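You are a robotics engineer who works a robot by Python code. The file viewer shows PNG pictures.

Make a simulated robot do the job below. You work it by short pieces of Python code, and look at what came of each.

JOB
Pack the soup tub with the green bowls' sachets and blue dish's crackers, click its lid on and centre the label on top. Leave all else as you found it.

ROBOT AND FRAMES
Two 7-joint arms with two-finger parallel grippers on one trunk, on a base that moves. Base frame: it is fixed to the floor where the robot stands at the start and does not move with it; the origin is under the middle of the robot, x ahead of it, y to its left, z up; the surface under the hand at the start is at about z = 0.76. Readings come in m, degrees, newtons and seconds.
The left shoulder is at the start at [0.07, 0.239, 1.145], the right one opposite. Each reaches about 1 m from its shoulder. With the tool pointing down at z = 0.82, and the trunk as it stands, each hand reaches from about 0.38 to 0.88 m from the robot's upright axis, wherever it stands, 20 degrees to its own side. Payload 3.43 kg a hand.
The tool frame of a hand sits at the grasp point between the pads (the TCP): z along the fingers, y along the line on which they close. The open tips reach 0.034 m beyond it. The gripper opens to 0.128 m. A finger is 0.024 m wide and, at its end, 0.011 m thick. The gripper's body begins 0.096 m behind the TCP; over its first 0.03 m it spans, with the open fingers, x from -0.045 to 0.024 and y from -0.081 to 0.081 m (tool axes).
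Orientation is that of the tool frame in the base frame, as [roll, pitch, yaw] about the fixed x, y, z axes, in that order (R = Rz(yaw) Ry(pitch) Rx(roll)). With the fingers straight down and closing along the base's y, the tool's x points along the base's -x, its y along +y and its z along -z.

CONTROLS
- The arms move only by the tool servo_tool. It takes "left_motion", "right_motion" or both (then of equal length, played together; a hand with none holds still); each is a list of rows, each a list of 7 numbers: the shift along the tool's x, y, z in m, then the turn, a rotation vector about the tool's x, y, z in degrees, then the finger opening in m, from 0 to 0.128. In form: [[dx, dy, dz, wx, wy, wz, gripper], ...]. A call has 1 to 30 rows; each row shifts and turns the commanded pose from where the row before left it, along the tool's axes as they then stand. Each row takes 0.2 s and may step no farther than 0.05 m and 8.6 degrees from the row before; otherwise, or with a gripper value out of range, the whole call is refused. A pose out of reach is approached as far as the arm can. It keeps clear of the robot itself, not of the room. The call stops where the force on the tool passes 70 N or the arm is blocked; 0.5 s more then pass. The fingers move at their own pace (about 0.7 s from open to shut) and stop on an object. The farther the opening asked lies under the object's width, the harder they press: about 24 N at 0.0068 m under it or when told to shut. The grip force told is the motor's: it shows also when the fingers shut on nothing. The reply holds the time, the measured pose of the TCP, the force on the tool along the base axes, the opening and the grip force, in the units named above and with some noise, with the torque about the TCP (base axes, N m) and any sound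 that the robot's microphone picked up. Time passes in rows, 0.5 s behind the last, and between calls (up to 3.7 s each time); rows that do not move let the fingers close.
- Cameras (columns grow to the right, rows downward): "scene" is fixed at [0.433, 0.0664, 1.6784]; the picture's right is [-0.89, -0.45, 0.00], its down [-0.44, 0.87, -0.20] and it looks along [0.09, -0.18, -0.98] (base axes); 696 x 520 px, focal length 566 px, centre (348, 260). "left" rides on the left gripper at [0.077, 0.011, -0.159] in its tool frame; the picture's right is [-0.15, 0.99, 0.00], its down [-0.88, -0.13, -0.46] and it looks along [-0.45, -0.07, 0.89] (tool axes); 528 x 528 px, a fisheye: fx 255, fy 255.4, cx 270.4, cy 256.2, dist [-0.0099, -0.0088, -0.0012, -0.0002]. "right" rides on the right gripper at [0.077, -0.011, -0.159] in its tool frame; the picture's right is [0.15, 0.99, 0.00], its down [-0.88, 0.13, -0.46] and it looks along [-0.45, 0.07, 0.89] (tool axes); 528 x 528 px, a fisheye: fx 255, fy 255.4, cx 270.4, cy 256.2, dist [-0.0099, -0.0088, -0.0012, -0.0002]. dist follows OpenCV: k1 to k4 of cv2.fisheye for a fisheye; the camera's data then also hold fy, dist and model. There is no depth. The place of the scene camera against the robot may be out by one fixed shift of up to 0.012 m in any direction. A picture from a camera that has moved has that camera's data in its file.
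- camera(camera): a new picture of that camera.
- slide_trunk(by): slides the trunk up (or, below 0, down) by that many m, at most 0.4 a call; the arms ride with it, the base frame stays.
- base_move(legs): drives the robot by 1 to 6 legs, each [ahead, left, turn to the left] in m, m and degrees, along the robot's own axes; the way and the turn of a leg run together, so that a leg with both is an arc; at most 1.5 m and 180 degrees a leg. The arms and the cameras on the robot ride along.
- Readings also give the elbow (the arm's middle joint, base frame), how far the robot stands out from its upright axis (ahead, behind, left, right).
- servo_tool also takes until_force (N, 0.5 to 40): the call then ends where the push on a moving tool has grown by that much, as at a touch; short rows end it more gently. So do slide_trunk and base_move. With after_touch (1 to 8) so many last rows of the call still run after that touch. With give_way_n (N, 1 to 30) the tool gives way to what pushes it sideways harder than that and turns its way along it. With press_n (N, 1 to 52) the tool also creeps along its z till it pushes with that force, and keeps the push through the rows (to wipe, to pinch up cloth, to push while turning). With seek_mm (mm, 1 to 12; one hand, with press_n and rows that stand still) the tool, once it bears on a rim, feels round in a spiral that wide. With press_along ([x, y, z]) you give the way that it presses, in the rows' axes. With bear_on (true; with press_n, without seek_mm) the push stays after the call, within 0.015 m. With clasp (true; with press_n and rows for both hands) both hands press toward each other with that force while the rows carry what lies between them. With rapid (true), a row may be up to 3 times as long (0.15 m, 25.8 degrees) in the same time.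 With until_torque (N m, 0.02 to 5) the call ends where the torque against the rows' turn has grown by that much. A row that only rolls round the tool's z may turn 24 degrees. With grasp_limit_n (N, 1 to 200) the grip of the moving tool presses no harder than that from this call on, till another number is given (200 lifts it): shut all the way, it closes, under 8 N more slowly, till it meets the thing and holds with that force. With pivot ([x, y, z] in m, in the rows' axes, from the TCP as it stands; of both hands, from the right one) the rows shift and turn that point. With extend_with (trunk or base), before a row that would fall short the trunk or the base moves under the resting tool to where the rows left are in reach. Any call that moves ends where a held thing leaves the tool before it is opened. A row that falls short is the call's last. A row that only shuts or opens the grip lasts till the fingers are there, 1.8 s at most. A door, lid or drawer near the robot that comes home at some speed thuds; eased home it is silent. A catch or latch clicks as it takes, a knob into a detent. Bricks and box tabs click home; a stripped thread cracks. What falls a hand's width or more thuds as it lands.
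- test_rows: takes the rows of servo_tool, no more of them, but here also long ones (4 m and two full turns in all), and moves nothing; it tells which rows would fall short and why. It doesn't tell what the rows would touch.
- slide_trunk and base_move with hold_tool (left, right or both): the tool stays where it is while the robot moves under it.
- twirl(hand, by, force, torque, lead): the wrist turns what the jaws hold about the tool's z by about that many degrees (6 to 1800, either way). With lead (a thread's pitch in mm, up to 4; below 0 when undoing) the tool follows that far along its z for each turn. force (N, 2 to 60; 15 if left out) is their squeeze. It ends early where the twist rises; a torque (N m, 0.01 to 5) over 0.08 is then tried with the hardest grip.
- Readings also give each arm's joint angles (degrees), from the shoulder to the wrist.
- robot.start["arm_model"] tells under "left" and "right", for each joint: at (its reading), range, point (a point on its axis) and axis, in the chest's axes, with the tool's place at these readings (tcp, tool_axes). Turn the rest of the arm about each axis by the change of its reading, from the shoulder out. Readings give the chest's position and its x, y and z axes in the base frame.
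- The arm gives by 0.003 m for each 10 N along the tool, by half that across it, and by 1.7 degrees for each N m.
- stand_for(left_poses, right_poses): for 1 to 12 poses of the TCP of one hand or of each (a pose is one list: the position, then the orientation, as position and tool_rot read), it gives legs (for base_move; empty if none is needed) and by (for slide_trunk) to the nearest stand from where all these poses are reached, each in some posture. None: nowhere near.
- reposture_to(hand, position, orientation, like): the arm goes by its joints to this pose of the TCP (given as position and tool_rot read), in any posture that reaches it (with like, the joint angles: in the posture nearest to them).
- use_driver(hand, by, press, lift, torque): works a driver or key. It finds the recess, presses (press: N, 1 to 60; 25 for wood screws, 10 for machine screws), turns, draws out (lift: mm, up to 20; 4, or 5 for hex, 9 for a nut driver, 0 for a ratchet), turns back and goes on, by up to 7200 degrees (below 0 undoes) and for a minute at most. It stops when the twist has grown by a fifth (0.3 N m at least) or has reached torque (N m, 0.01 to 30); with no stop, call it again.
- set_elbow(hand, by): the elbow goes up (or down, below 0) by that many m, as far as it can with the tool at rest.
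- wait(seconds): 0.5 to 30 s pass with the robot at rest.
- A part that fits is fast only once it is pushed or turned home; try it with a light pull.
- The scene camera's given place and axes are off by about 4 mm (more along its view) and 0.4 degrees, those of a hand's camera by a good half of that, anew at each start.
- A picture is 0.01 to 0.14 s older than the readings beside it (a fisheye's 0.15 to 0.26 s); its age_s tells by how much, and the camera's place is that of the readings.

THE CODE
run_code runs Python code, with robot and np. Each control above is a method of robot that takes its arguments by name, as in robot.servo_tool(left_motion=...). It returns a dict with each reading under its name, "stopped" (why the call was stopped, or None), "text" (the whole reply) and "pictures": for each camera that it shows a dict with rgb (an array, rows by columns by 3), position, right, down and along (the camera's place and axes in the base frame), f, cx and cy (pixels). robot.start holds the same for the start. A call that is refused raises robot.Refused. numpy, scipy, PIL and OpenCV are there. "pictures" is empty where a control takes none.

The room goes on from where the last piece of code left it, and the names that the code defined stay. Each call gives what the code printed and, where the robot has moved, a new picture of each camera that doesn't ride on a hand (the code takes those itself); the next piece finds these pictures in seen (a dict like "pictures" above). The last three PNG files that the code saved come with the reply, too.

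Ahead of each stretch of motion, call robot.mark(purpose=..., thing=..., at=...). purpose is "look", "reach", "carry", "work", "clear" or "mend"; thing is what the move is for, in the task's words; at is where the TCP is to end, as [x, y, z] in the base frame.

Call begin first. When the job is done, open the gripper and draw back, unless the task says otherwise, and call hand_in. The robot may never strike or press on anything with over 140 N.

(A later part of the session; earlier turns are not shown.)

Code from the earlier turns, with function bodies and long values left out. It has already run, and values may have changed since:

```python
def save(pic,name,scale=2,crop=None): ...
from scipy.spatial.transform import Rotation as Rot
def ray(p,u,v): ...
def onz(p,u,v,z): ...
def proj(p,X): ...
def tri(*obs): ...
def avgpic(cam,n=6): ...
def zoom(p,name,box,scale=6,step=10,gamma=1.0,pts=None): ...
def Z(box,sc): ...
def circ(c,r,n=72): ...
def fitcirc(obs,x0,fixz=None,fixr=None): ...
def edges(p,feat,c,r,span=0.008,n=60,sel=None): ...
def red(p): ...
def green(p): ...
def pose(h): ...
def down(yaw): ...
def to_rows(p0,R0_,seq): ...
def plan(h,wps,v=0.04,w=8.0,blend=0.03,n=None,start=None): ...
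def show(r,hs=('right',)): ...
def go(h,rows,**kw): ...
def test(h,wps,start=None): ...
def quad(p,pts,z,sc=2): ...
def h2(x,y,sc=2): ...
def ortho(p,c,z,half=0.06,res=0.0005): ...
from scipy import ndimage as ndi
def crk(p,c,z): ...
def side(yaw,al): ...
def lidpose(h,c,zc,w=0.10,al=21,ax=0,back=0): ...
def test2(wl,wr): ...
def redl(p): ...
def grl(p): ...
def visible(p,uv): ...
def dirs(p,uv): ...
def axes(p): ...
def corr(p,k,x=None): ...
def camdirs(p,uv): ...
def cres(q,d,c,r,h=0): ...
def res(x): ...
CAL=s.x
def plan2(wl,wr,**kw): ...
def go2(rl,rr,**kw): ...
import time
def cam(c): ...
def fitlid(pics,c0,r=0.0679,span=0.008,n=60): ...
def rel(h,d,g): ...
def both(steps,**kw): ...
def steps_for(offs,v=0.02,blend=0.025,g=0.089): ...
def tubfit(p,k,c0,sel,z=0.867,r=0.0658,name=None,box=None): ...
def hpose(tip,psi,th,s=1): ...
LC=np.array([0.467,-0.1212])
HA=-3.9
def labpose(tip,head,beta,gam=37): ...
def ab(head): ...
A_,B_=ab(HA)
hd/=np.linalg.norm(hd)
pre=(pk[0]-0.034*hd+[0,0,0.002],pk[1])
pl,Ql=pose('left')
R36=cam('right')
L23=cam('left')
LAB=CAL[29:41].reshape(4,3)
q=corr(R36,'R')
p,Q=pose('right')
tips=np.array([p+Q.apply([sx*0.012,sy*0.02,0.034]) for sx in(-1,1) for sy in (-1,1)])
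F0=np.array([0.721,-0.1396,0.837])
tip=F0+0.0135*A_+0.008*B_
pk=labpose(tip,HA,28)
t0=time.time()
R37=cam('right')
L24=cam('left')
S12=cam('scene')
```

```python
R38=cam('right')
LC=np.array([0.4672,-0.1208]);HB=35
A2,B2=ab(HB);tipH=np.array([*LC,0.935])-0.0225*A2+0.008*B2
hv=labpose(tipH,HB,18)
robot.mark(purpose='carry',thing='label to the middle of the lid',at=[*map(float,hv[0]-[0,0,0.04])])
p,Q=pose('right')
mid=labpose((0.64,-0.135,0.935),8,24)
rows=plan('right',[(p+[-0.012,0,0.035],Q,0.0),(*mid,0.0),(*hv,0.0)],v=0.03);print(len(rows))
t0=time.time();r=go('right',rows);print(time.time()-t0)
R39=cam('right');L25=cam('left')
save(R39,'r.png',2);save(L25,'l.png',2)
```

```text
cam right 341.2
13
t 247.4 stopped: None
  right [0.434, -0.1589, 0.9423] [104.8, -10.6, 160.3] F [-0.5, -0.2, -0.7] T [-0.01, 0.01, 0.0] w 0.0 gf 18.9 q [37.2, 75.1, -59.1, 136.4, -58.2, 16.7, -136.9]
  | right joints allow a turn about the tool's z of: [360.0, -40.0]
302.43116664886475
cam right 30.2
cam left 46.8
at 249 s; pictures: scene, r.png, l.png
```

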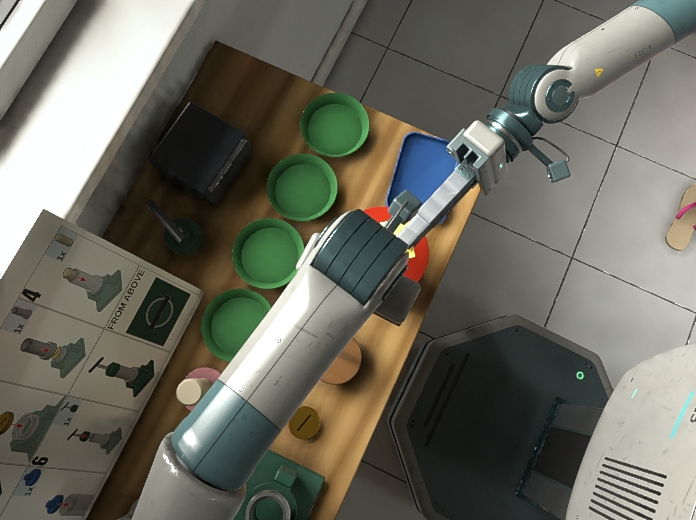

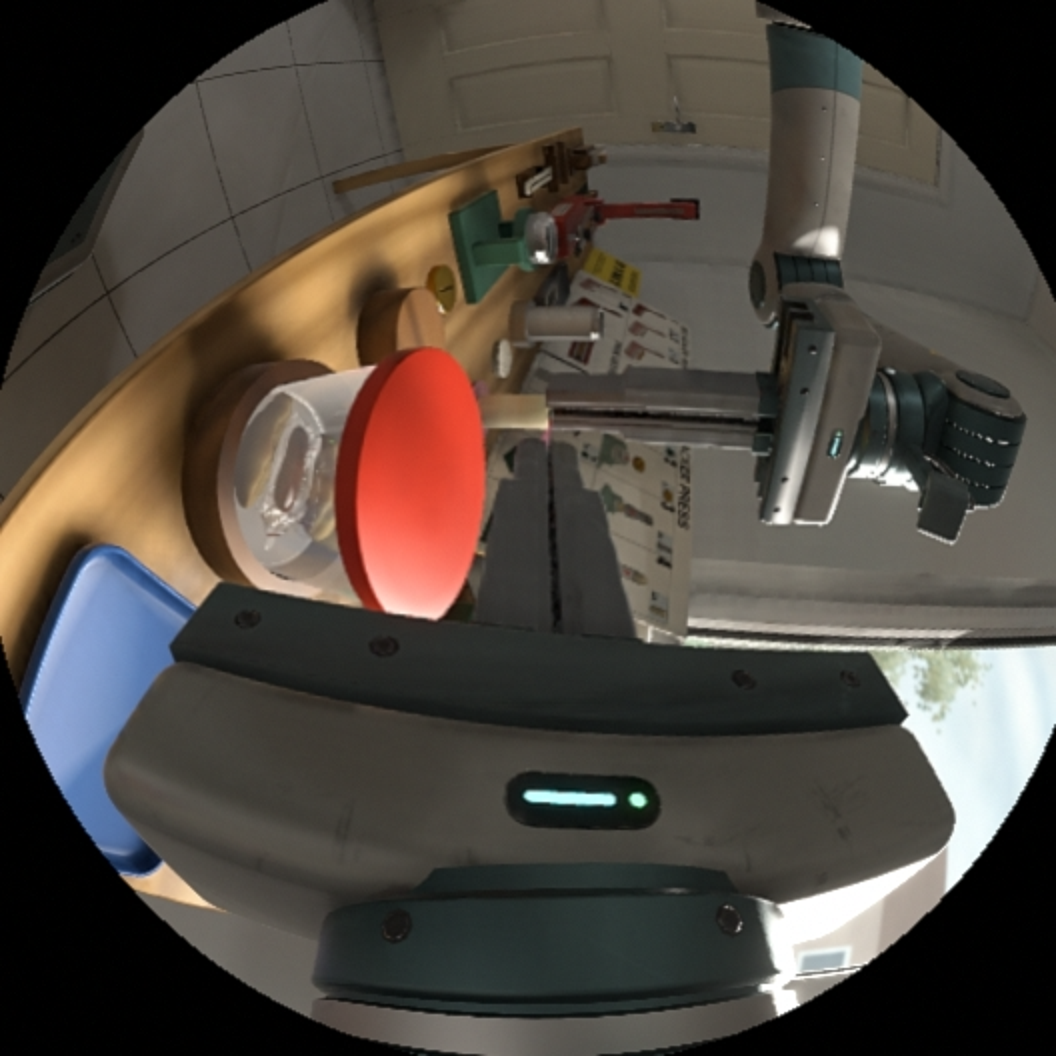

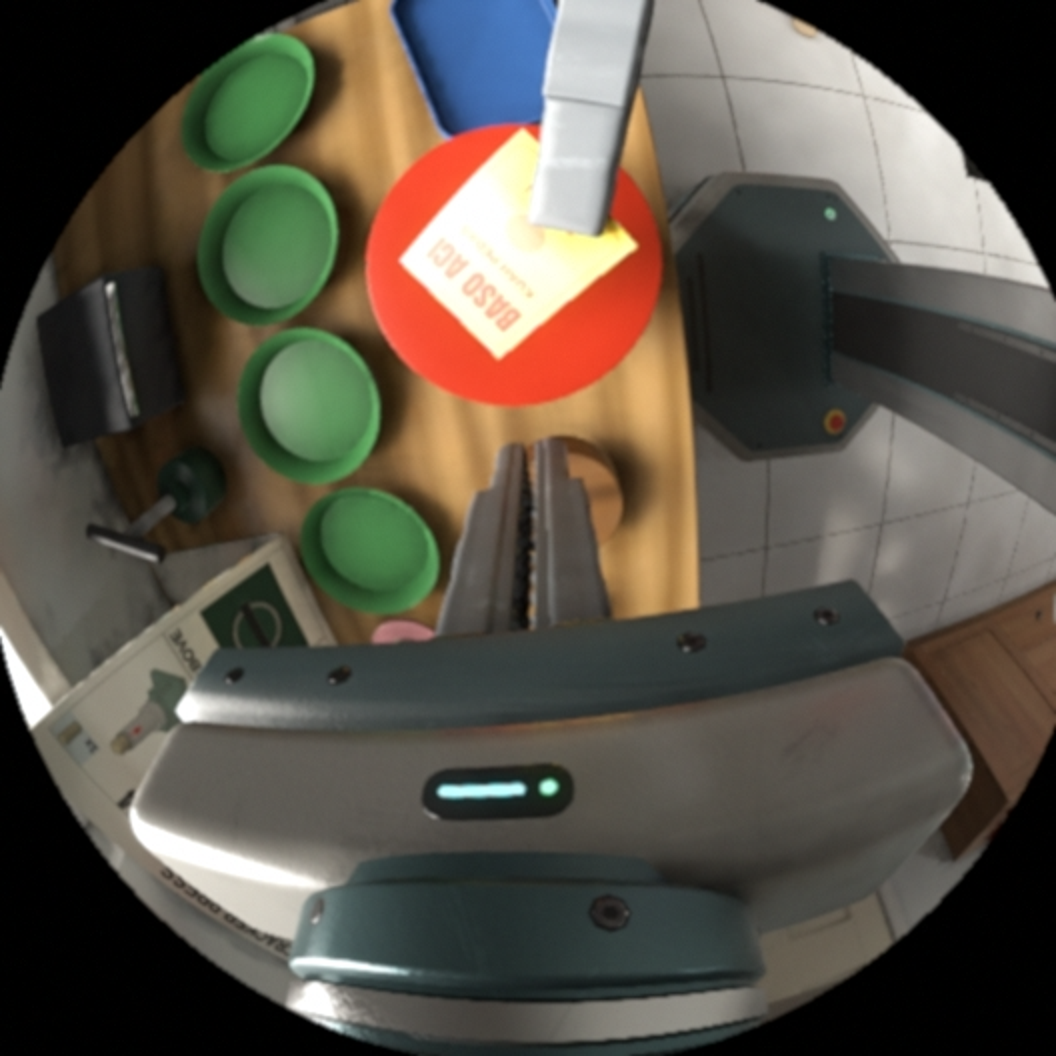

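```python
q=corr(L25,'L');p,Q=pose('right');n_=Q.apply([0,1,0])
def onplane(q,uv,p,n):
    o,d=ray(q,*uv);return o+d*((p-o)@n)/(d@n)
Pc=np.array([onplane(q,h2(*c),p,n_) for c in [(523,127),(639,245),(499,360),(398,260)]])
print(Pc,[round(float(np.linalg.norm(Pc[i]-Pc[(i+1)%4])),4) for i in range(4)],Pc.mean(0))
print('in tool',Q.inv().apply(Pc-p))
def fitlid1(p,k,c0,sel,z):
    q=corr(p,k);uv=edges(q,redl(p),c0,0.068,span=0.007,n=72,sel=sel);return fitcirc([(q,uv)],[*c0,0.068],fixz=z)
print(fitlid1(L25,'L',[*LC,0.872],lambda a:a<200 or a>290,0.873))
qr=corr(R39,'R');pl,Ql=pose('left')
tl=np.array([pl+Ql.apply([0.012,sy*0.0128,0.034]) for sy in (-1,1)])
zoom(qr,'a.png',(155,160,310,320),6,gamma=0.6,pts=np.vstack([circ((*LC,0.873),0.0679,48),tl,p+Q.apply([0.012,0,0.034])]))
zoom(q,'b.png',(170,40,345,215),6,pts=np.vstack([Pc,p+Q.apply([0.012,0.011,0.034]),p+Q.apply([-0.012,0.011,0.034])]))
```

```text
[[ 0.4548 -0.1642  0.9378]
 [ 0.4233 -0.1185  0.9375]
 [ 0.4768 -0.082   0.9163]
 [ 0.5078 -0.1276  0.9167]] [0.0555, 0.0681, 0.0551, 0.0678] [ 0.4657 -0.1231  0.927 ]
in tool [[-0.0218  0.      0.0021]
 [ 0.0225  0.      0.0356]
 [-0.0189 -0.      0.0898]
 [-0.0626  0.      0.0562]]
(array([ 0.4682, -0.1193,  0.8705,  0.0675]), 0.0003874805392021691)
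at 249 s; pictures: a.png, b.png
```

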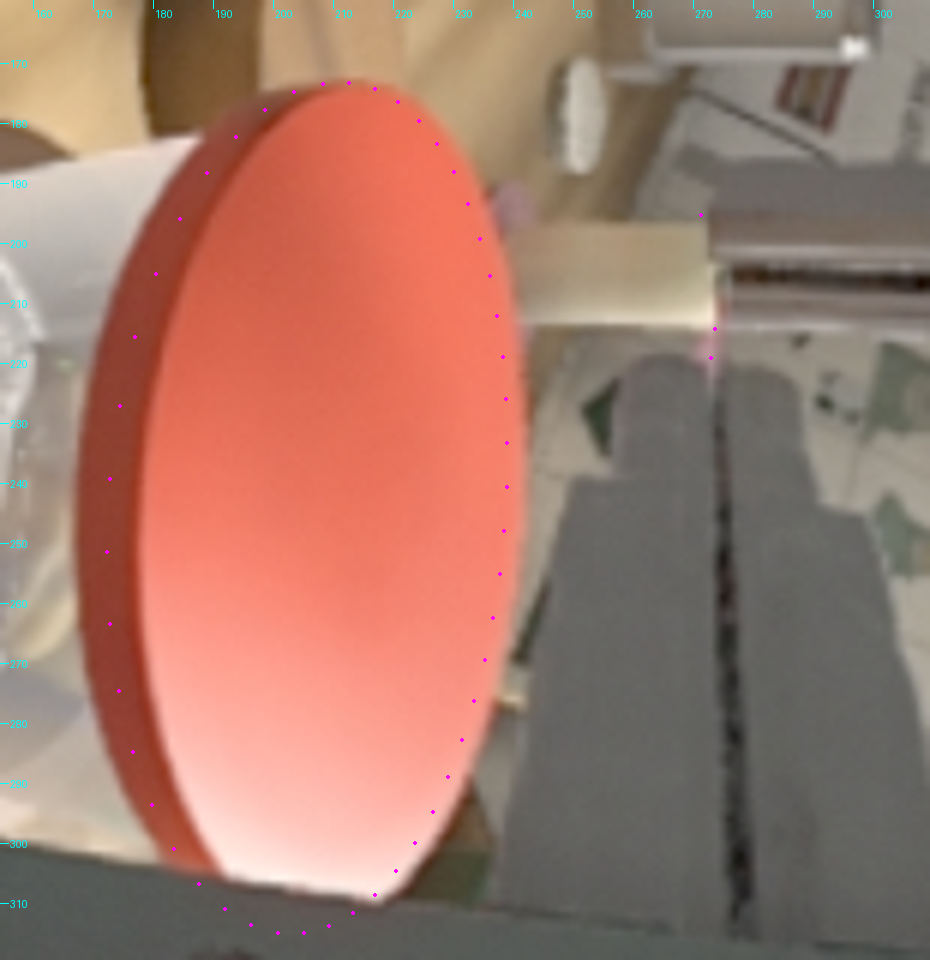

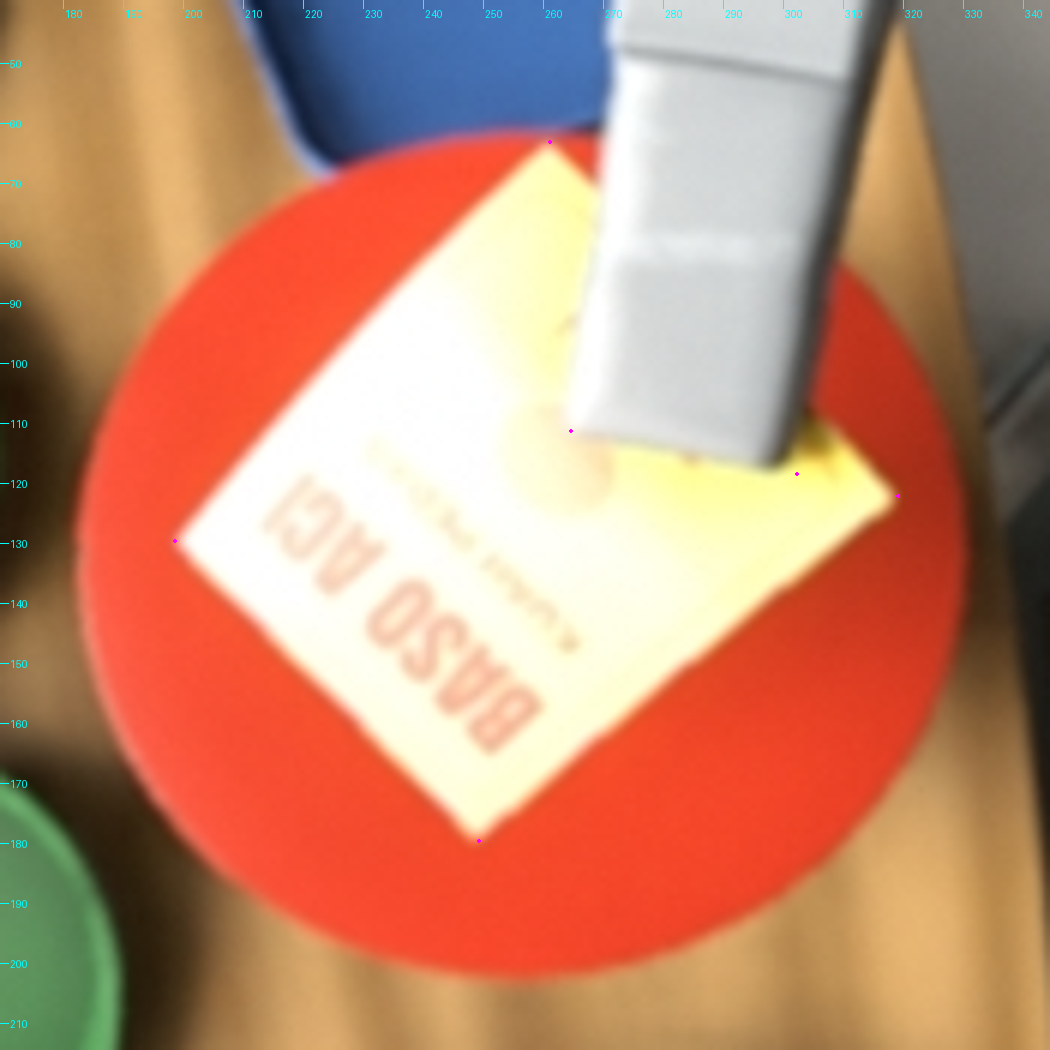

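```python
L26=cam('left');x,e=fitlid1(L26,'L',[*LC,0.872],lambda a:a<200 or a>290,0.8757);print(x,e)
LC=x[:2].copy();far=Pc[2:].mean(0)
d=LC-(far[:2]-0.0345*A2[:2]);print(d)
p,Q=pose('right');pl,Ql=pose('left')
tgt=p+[d[0],d[1],-0.0405]
pin=np.array([*(LC+0.037*A2[:2]),0.9225])
robot.mark(purpose='carry',thing='label to the middle of the lid',at=[*map(float,tgt)])
wl=[((pin[0],pin[1]+0.004,0.945),down(120),0.003),(pin,down(125),0.003)]
wr=[(tgt+[0,0,0.02],Q,0.0),(tgt,Q,0.0)]
if np.linalg.norm(d)<0.012:
    t0=time.time();r=go('right',plan('right',wr,v=0.01))
    robot.mark(purpose='reach',thing='label, to hold it on the lid',at=[*map(float,pin)])
    r=go('left',plan('left',wl,v=0.025,blend=0.015));print(time.time()-t0)
R40=cam('right');L27=cam('left')
zoom(R40,'a.png',(190,140,400,320),5,gamma=0.6);zoom(L27,'b.png',(160,70,380,290),5)
```

```text
cam left 363.1
[ 0.4682 -0.119   0.872   0.0668] 0.00038526681754562955
[0.0042 0.0056]
t 255.4 stopped: None
  right [0.439, -0.153, 0.9015] [104.7, -10.6, 160.3] F [0.2, -0.2, -0.1] T [0.01, -0.04, 0.0] w 0.0 gf 18.8 q [31.7, 71.6, -58.4, 133.0, -57.7, 16.5, -143.0]
  | right joints allow a turn about the tool's z of: [360.0, -40.0]
t 257.7 stopped: None
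  left [0.4985, -0.0985, 0.9228] [-179.9, 0.2, -54.7] F [-0.3, 0.3, 0.3] T [0.0, -0.01, 0.0] w 0.0036 gf 0.0 q [86.0, 4.2, -83.4, 100.9, -92.8, 97.1, 41.6]
  | left joints allow a turn about the tool's z of: [210.0, -130.0]
390.8814117908478
cam right 26.2
cam left 37.7
at 259 s; pictures: scene, a.png, b.png
```

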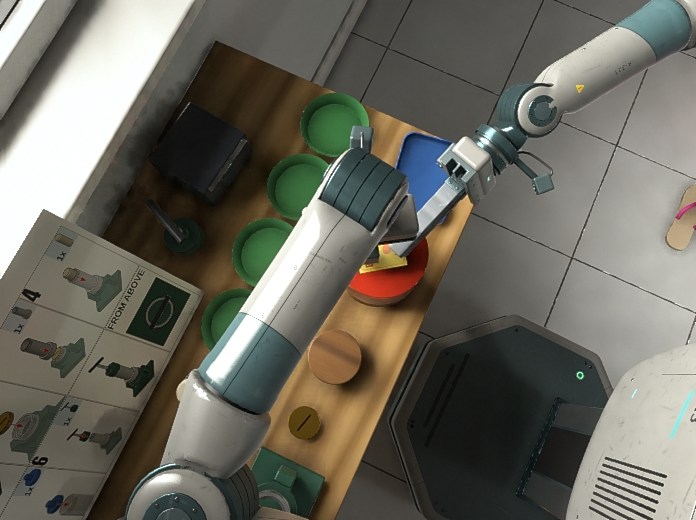

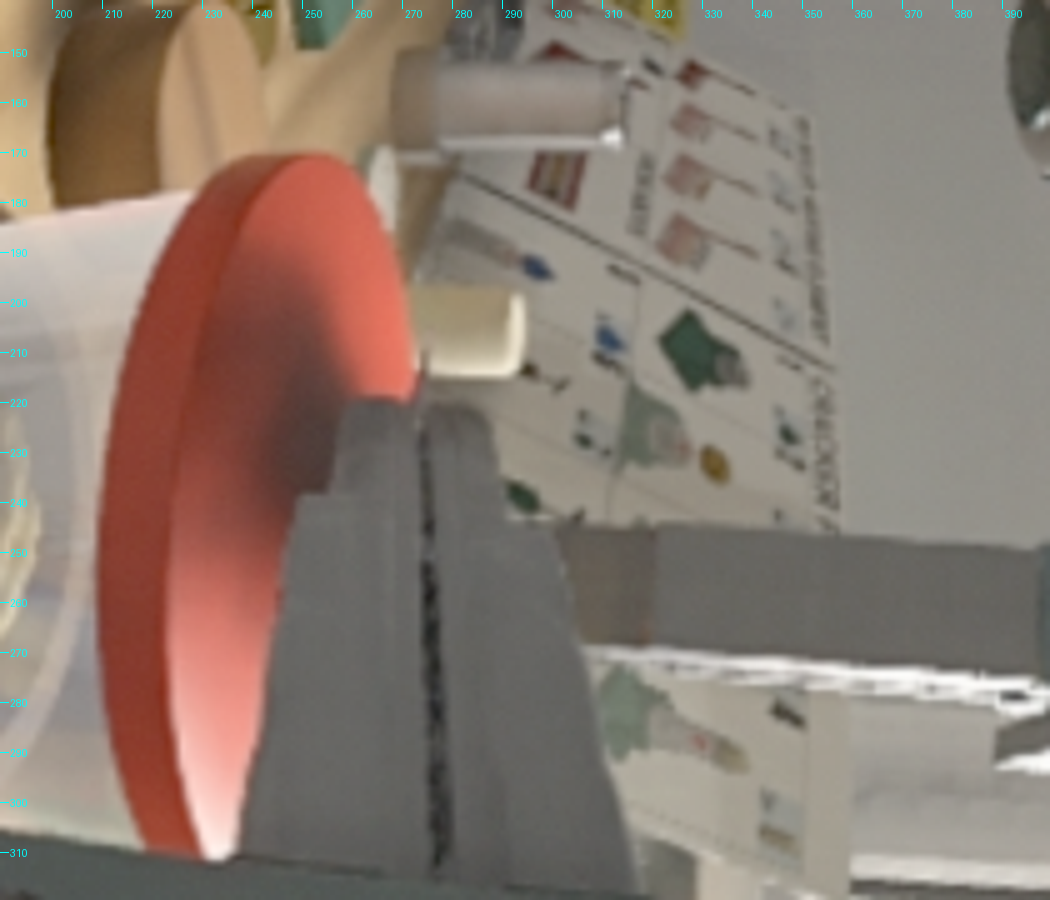

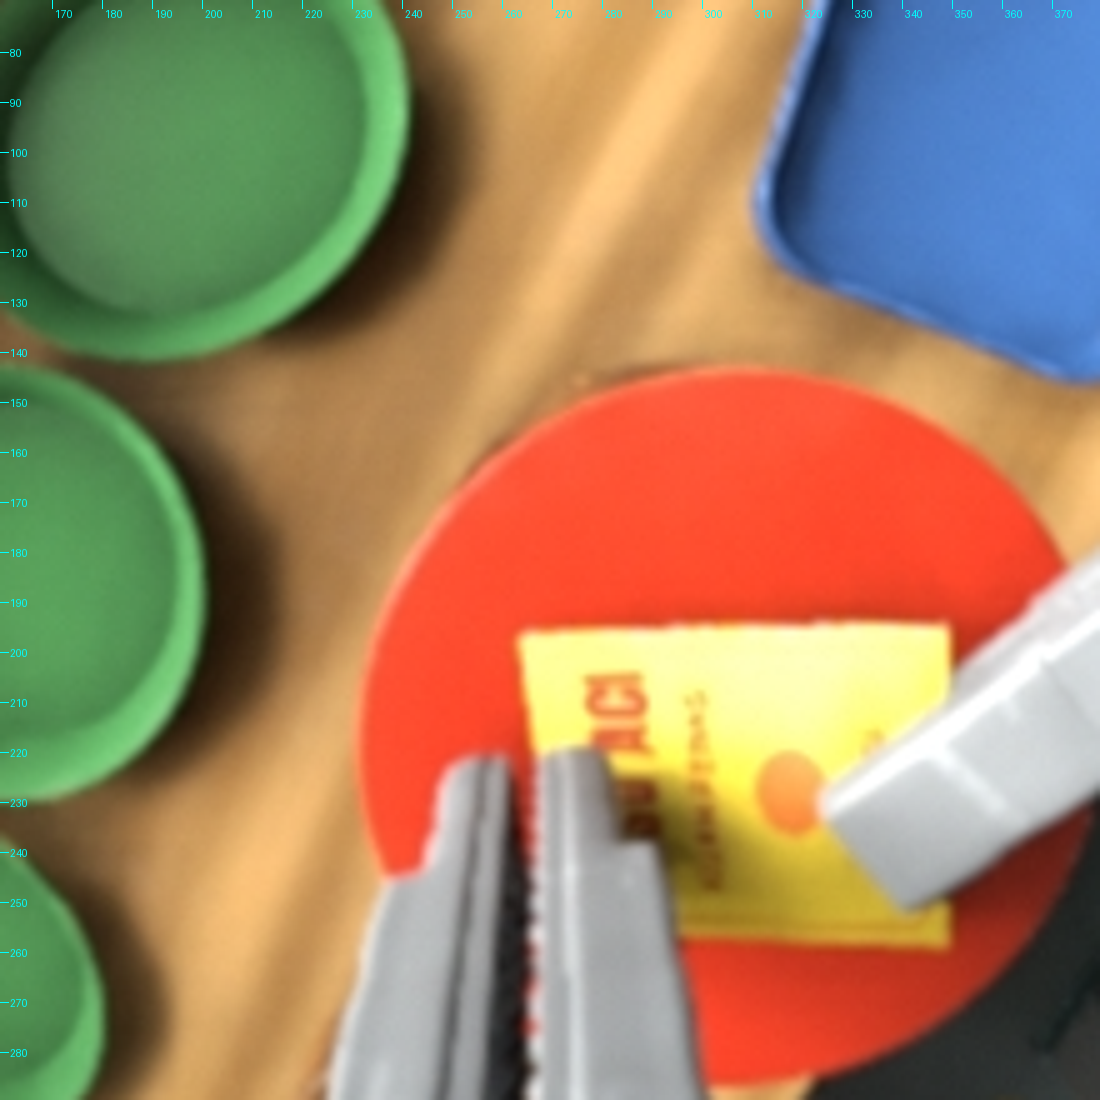

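```python
q=corr(L27,'L');p,Q=pose('right');n_=Q.apply([0,1,0]);zz=Z((160,70),5)
c1=onplane(q,zz(949,622),p,n_);c2=onplane(q,zz(950,947),p,n_);c4=onplane(q,zz(517,633),p,n_)
print(c1,c2,c4,np.linalg.norm(c1-c2),np.linalg.norm(c1-c4))
far=c4+(c2-c1)/2;cen=far[:2]-0.0345*A2[:2]
x,e=fitlid1(L27,'L',[*LC,0.874],lambda a:a>265 or a<25 or 140<a<200,0.8757);print('label centre',cen,'lid',x,e)
if np.linalg.norm(cen-x[:2])<0.003:
    _=cam('scene')
    robot.mark(purpose='work',thing='label: hold its edge on the lid',at=[float(pin[0]),float(pin[1]),0.911])
    t0=time.time()
    r=go('left',[[0,0,0.004,0,0,0,0.003],[0,0,0.003,0,0,0,0.003]])
    r=go('left',[[0,0,0,0,0,0,0.003]]*2,press_n=4,bear_on=True);print(time.time()-t0);show(r,('right',))
    L28=cam('left');zoom(L28,'b.png',(210,130,400,300),5)
```

```text
[ 0.4605 -0.161   0.8974] [ 0.4289 -0.1148  0.8971] [ 0.5151 -0.1234  0.8758] 0.05594215803186356 0.06967334364431903
label centre [ 0.471  -0.1201] lid [ 0.4698 -0.1212  0.8799  0.0664] 0.0005296479142929838
cam scene 303.1
t 264.6 stopped: None
  left [0.4978, -0.0987, 0.9159] [-179.9, 0.2, -54.8] F [-0.1, 0.6, -0.8] T [-0.02, -0.03, -0.01] w 0.0036 gf 0.0 q [85.5, 4.2, -83.8, 100.9, -93.5, 96.7, 41.4]
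  | left joints allow a turn about the tool's z of: [210.0, -130.0]
t 266.0 stopped: None
  left [0.4987, -0.0984, 0.9124] [-179.9, 0.2, -54.8] F [-0.3, -0.2, 0.1] T [0.01, 0.0, 0.01] w 0.0036 gf 0.1 q [85.3, 4.3, -84.0, 101.0, -93.7, 96.5, 41.5]
  | left joints allow a turn about the tool's z of: [210.0, -130.0]
250.3280324935913
t 266.0 stopped: None
  right [0.4394, -0.1532, 0.9016] [104.7, -10.6, 160.3] F [-0.1, 0.2, 0.0] T [0.01, -0.02, 0.01] w 0.0 gf 18.7 q [31.8, 71.6, -58.5, 133.0, -57.9, 16.5, -142.9]
  | left joints allow a turn about the tool's z of: [210.0, -130.0]
cam left 24.3
at 267 s; pictures: scene, b.png
```

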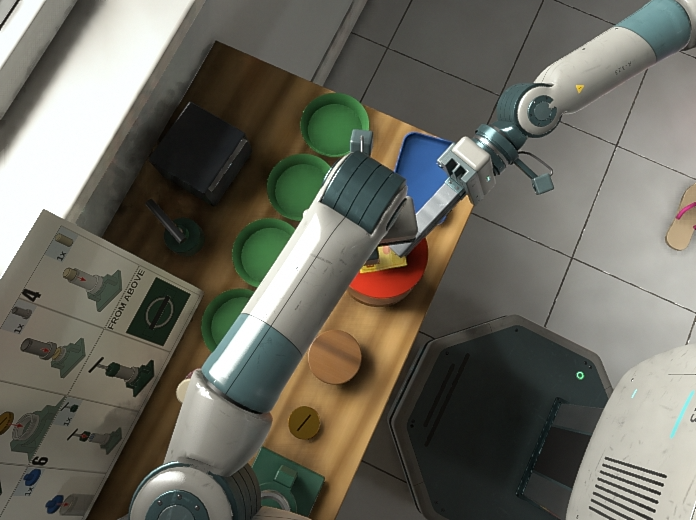

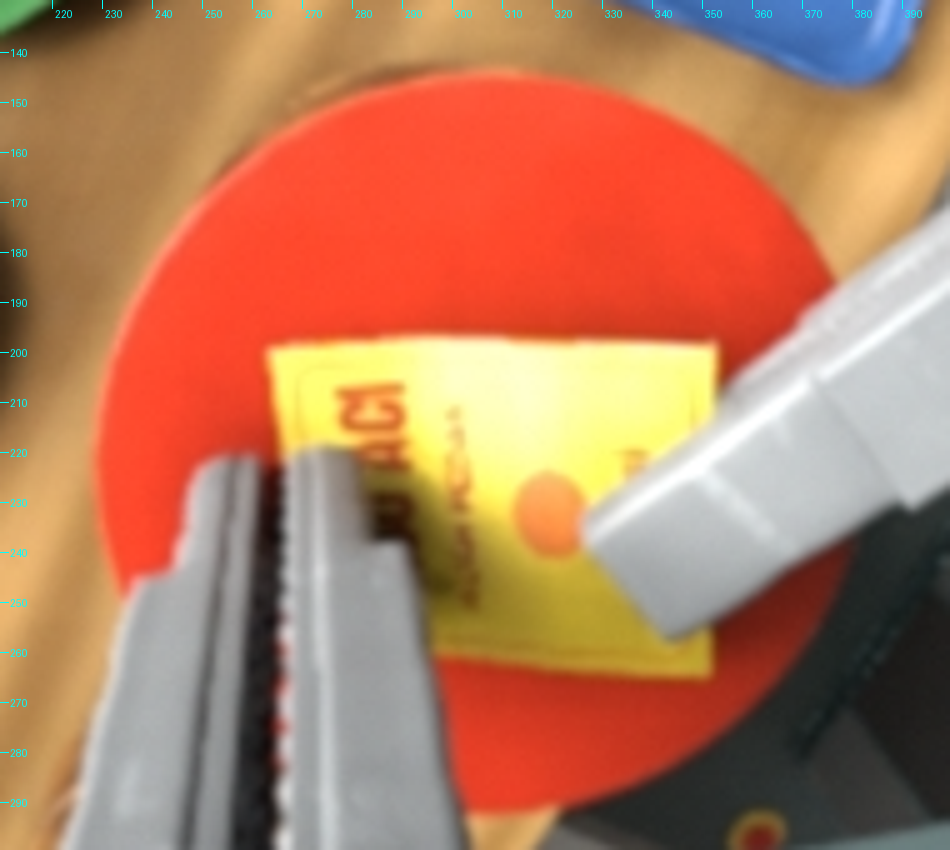

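```python
_=cam('scene')
t0=time.time()
robot.mark(purpose='work',thing='label: hold its edge on the lid',at=[float(pin[0]),float(pin[1]),0.91])
r=go('left',[[0,0,0,0,0,0,0.003]]*4,press_n=5,bear_on=True)
if r['left_contact_force'][2]>2.5:
    p,Q=pose('right')
    u=-A2*np.cos(np.radians(18))+np.array([0,0,np.sin(np.radians(18))])
    end=np.array([0.44,-0.26,0.935])
    robot.mark(purpose='clear',thing='label',at=[*map(float,end)])
    r=go('right',[rel('right',[0,0,0.001],0.007)])
    p,Q=pose('right')
    r=go('right',plan('right',[(p+0.03*u-0.008*Q.apply([0,0,1]),None,0.007),(end,Rot.from_euler('z',-8,degrees=True)*Q,0.02)],v=0.018,blend=0.012))
    show(r,('left',))
print(time.time()-t0)
L29=cam('left');R41=cam('right');zoom(L29,'b.png',(210,130,400,300),5);save(R41,'r.png',2)
```

```text
cam scene 239.6
t 272.6 stopped: None
  left [0.4984, -0.099, 0.9111] [179.9, 0.2, -55.0] F [-1.2, 0.7, 5.5] T [-0.03, 0.08, -0.06] w 0.0036 gf 0.7 q [85.1, 4.2, -84.1, 100.8, -93.8, 96.4, 41.2]
  | left joints allow a turn about the tool's z of: [210.0, -130.0]
t 274.3 stopped: None
  right [0.4394, -0.1525, 0.903] [104.6, -10.7, 160.2] F [0.0, 0.4, 0.3] T [0.01, 0.0, 0.01] w 0.0093 gf 0.0 q [31.5, 71.6, -58.2, 133.0, -57.5, 16.5, -143.1]
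  | right joints allow a turn about the tool's z of: [360.0, -40.0]
t 277.6 stopped: None
  right [0.4401, -0.261, 0.9344] [104.8, -10.8, 152.6] F [0.1, -0.1, -0.6] T [0.02, 0.01, 0.01] w 0.0195 gf 0.0 q [-18.3, 83.9, -6.3, 131.3, -24.6, 21.2, -171.3]
  | right joints allow a turn about the tool's z of: [360.0, -40.0]
t 277.6 stopped: None
  left [0.498, -0.098, 0.9102] [179.9, 0.3, -54.9] F [-1.7, 0.6, 5.0] T [-0.05, 0.07, 0.0] w 0.0035 gf 0.5 q [85.0, 4.3, -84.2, 100.7, -93.9, 96.3, 41.1]
  | right joints allow a turn about the tool's z of: [360.0, -40.0]
404.5975263118744
cam left 18.4
cam right 33.8
at 279 s; pictures: scene, b.png, r.png
```

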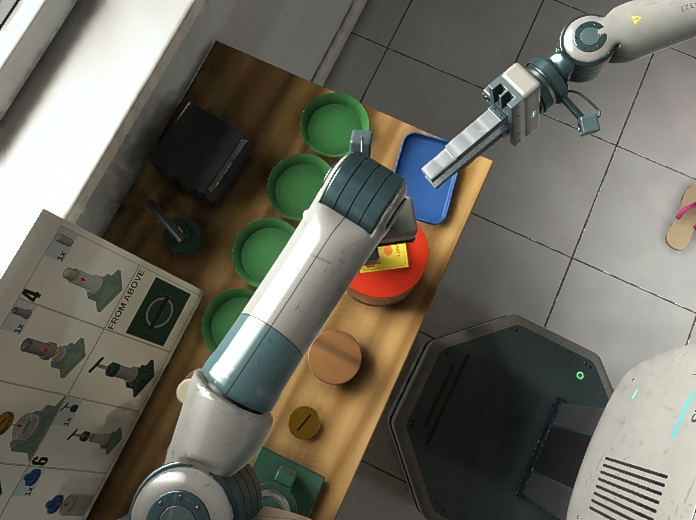

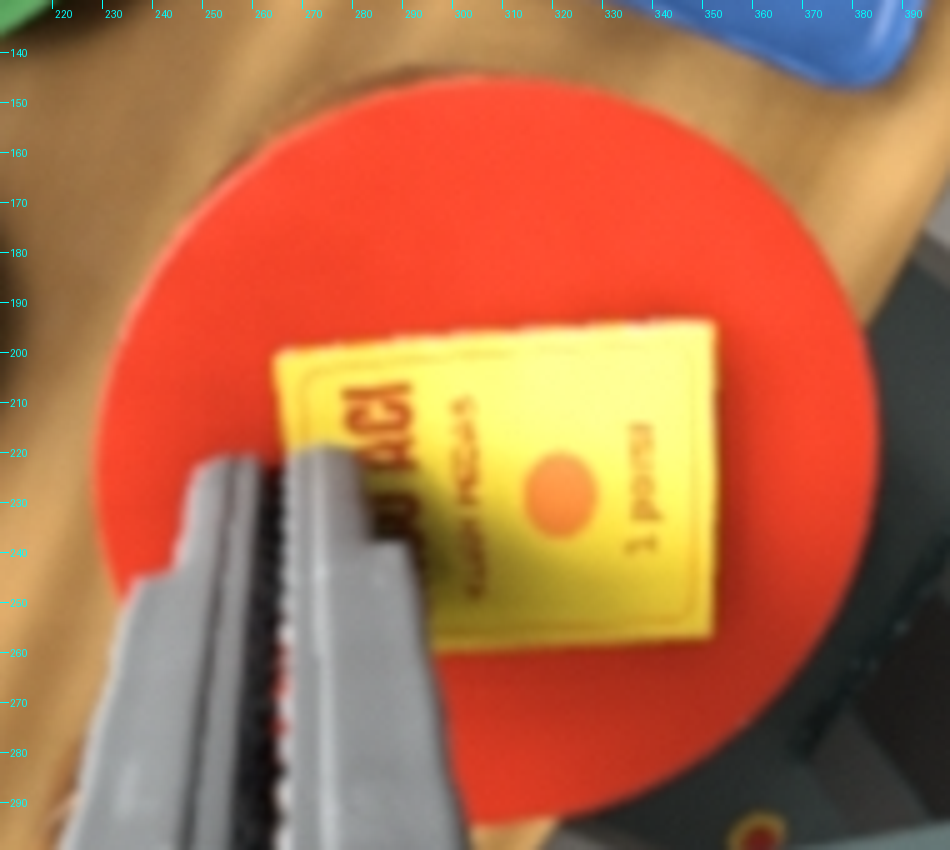

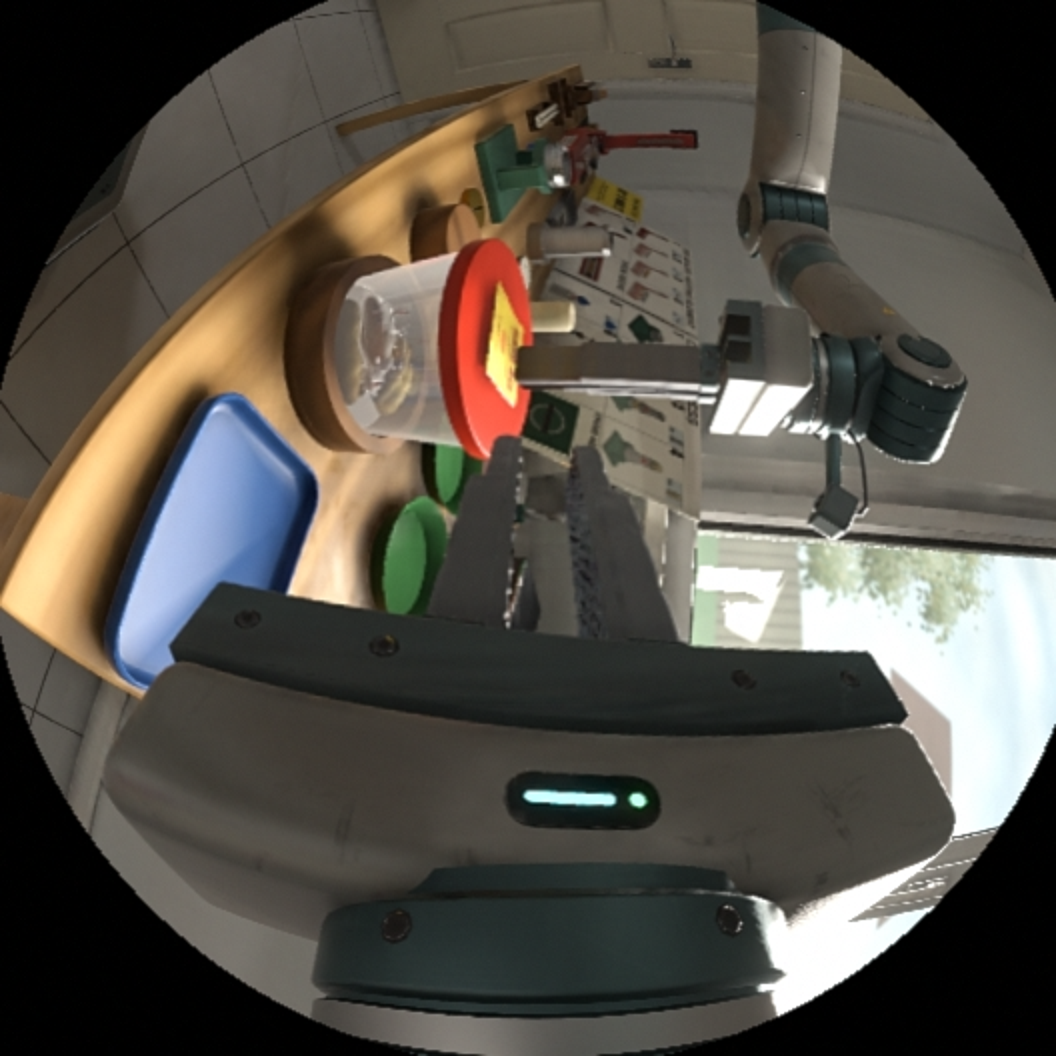

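```python
q=corr(L29,'L');zz=Z((210,130),5)
c=[onz(q,*zz(*u),0.8765) for u in [(715,320),(713,637),(273,352)]]
print(c,np.linalg.norm(c[0]-c[1]),np.linalg.norm(c[0]-c[2]),(c[1]+c[2])/2)
print(fitlid1(L29,'L',[*LC,0.874],lambda a:a>85 or a<20,0.8757))
zoom(R41,'a.png',(150,105,290,240),8,gamma=0.7)
```

```text
[array([ 0.454 , -0.1635,  0.8765]), array([ 0.422 , -0.1159,  0.8765]), array([ 0.5135, -0.1253,  0.8765])] 0.05730225422219021 0.07070034402901929 [ 0.4677 -0.1206  0.8765]
(array([ 0.4692, -0.1218,  0.8739,  0.0664]), 0.001017612318360996)
at 279 s; pictures: a.png
```

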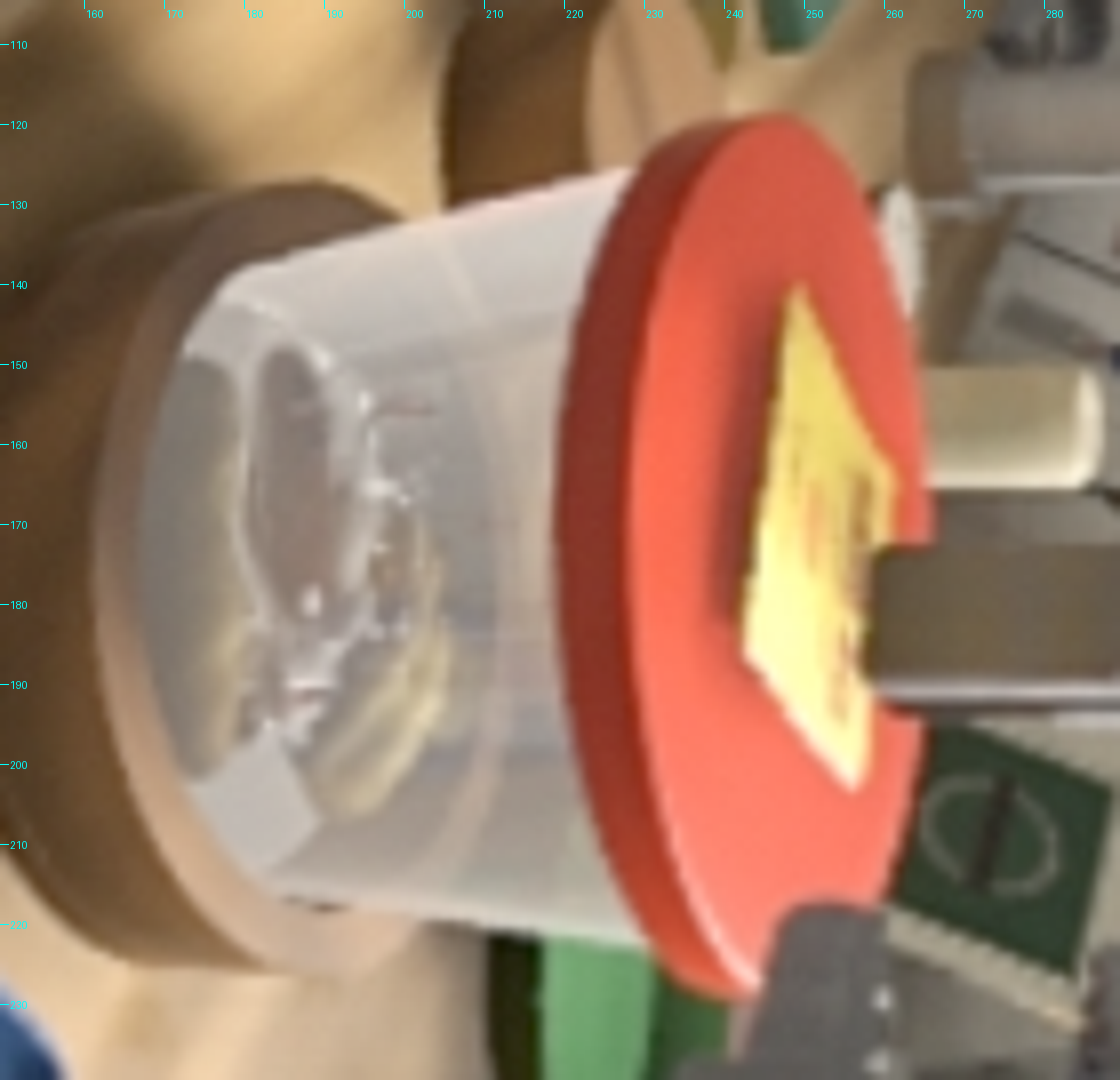

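```python
_=cam('scene')
LC=np.array([0.4688,-0.121])
robot.mark(purpose='work',thing='label: press it flat on the lid',at=[*map(float,LC),0.91])
t0=time.time();p,Q=pose('left');d=LC-p[:2];g=0.003
rows=[rel('left',v,g) for v in ([0,0,0.008],[d[0]*.25,d[1]*.25,0.005],[d[0]*.5,d[1]*.5,0],[d[0]*.25,d[1]*.25,-0.003],[0,0,-0.005],[0,0,-0.004],[0,0,-0.0025],[0,0,-0.002],[0,0,0],[0,0,0])]
r=go('left',rows)
R42=cam('right');zoom(R42,'a.png',(200,105,300,240),6,gamma=0.7)
if r['stopped'] is None and r['left_contact_force'][2]<30:
    g=0.04
    dz=0.012+np.clip((18-r['left_contact_force'][2])*0.0003,-0.002,0.004)
    rows=[rel('left',[0,0,0.008],0.003),rel('left',[0,0,0.003],0.003),rel('left',[0,0,0.001],g),rel('left',[0,0,-0.001],g),rel('left',[0,0,-0.002],g)]+[rel('left',[0,0,-(dz-0.003)/4],g)]*4+[rel('left',[0,0,0],g)]*2
    r=go('left',rows)
print(time.time()-t0)
L30=cam('left');R43=cam('right');zoom(L30,'b.png',(170,130,370,320),5);zoom(R43,'c.png',(200,105,300,240),6,gamma=0.7)
```

```text
cam scene 342.1
t 286.0 stopped: None
  left [0.4695, -0.1213, 0.9106] [-180.0, 0.2, -54.9] F [-0.9, 1.8, 12.3] T [-0.05, -0.02, -0.01] w 0.0034 gf 0.0 q [84.9, 1.1, -84.5, 102.4, -94.0, 96.4, 46.1]
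  | left joints allow a turn about the tool's z of: [210.0, -130.0]
cam right 30.6
t 289.5 stopped: None
  left [0.47, -0.1217, 0.9105] [179.9, 0.1, -54.9] F [-0.3, -1.1, 15.9] T [-0.05, -0.02, -0.02] w 0.0396 gf 0.0 q [84.9, 1.1, -84.5, 102.4, -94.0, 96.3, 45.9]
  | left joints allow a turn about the tool's z of: [210.0, -130.0]
548.0986137390137
cam left 31.2
cam right 49.2
at 291 s; pictures: scene, a.png, b.png, c.png
```

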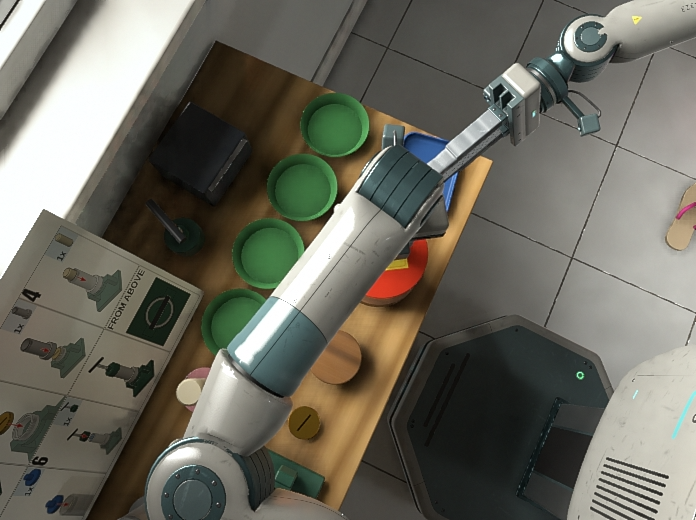

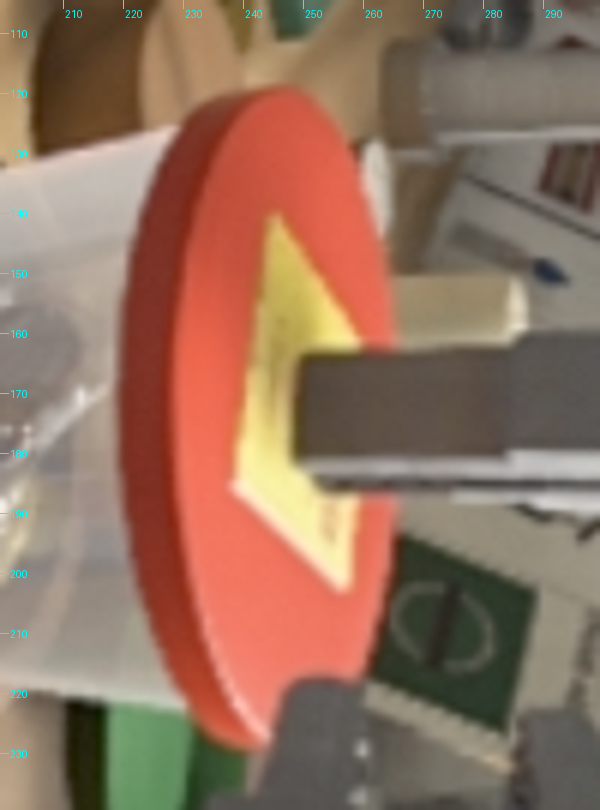

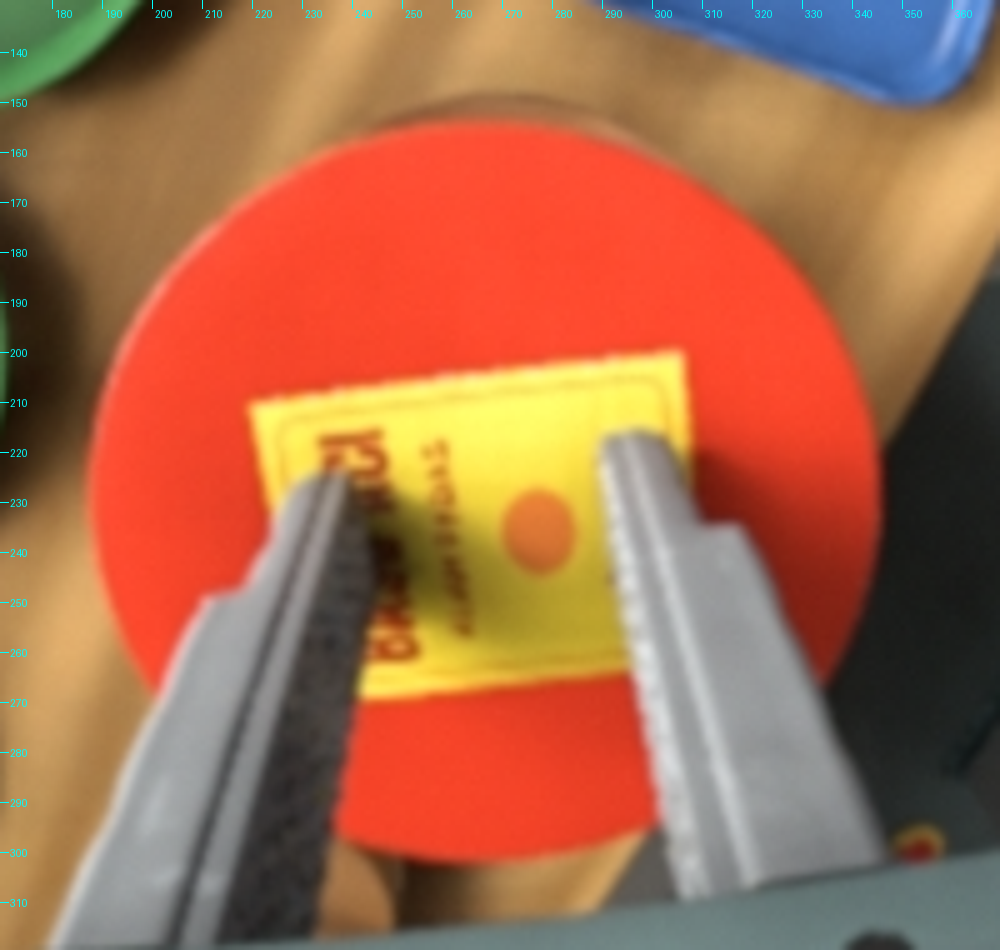

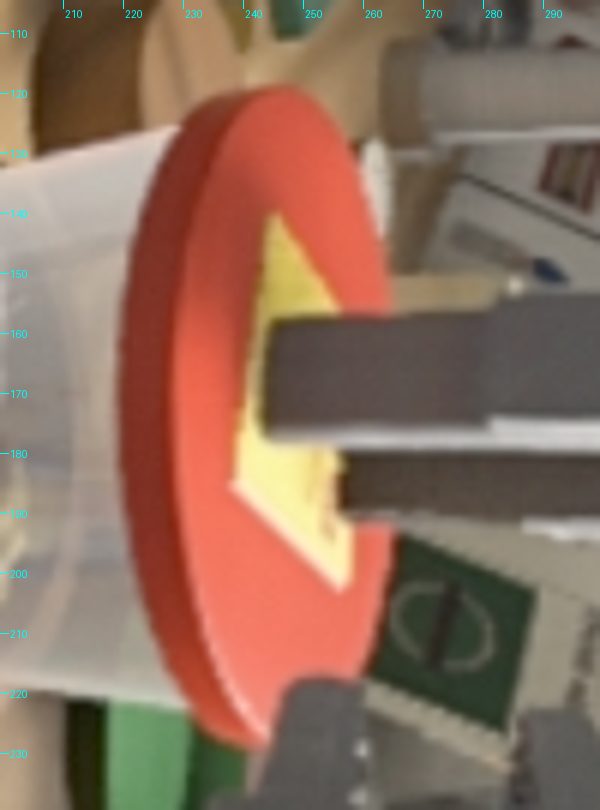

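```python
_=cam('scene')
pl,Ql=pose('left');pr,Qr=pose('right')
robot.mark(purpose='clear',thing='soup tub',at=[0.52,0.09,0.99])
wl=[(pl+[0,0,0.045],Ql,0.04),((0.52,0.09,0.99),down(95),0.128)]
wr=[(pr+[0.04,-0.05,0.05],Qr,0.128)]
rl,rr=plan2(wl,wr,v=0.035,blend=0.02);print(len(rl))
r=go2(rl,rr)
L31=cam('left');R44=cam('right');S13=cam('scene')
def labcentre(p,k):
    q=corr(p,k);im,X,Y=ortho(q,LC,0.876,0.08,0.00025);a=im.astype(float)
    m=(a[...,1]>0.62*a[...,0])&(np.hypot(X-LC[0],Y-LC[1])<0.056)
    l,n=ndi.label(m);m=ndi.binary_fill_holes(l==1+np.argmax(ndi.sum(m,l,range(1,n+1))))
    x,e=fitlid1(p,k,[*LC,0.876],None,0.876)
    print(k,'label',X[m].mean().round(4),Y[m].mean().round(4),'area',m.sum()*0.0625,'lid',x,e)
labcentre(S13,'S')
save(S13,'s.png',2);save(R44,'r.png',2);zoom(S13,'a.png',(325,195,440,310),8)
```

```text
cam scene 399.7
9
t 298.1 stopped: None
  left [0.5191, 0.0904, 0.9826] [180.0, -0.1, -84.5] F [-0.2, 0.1, 0.6] T [0.01, -0.03, -0.06] w 0.1281 gf 0.0 q [91.6, 29.2, -79.9, 114.7, -84.3, 99.1, 1.4]
  right [0.4793, -0.3098, 0.9844] [104.5, -10.8, 152.7] F [-0.2, -0.3, 0.5] T [-0.05, 0.01, -0.03] w 0.1278 gf 0.1 q [-19.2, 79.6, 9.9, 123.1, -34.5, 36.2, -153.3]
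  | left joints allow a turn about the tool's z of: [170.0, -170.0]
  | right joints allow a turn about the tool's z of: [340.0, -50.0]
cam left 35.5
cam right 51.9
cam scene 50.3
S label 0.4684 -0.1158 area 3985.75 lid [ 0.4682 -0.115   0.8799  0.0677] 0.00038524567788263435
at 300 s; pictures: scene, s.png, r.png, a.png
```

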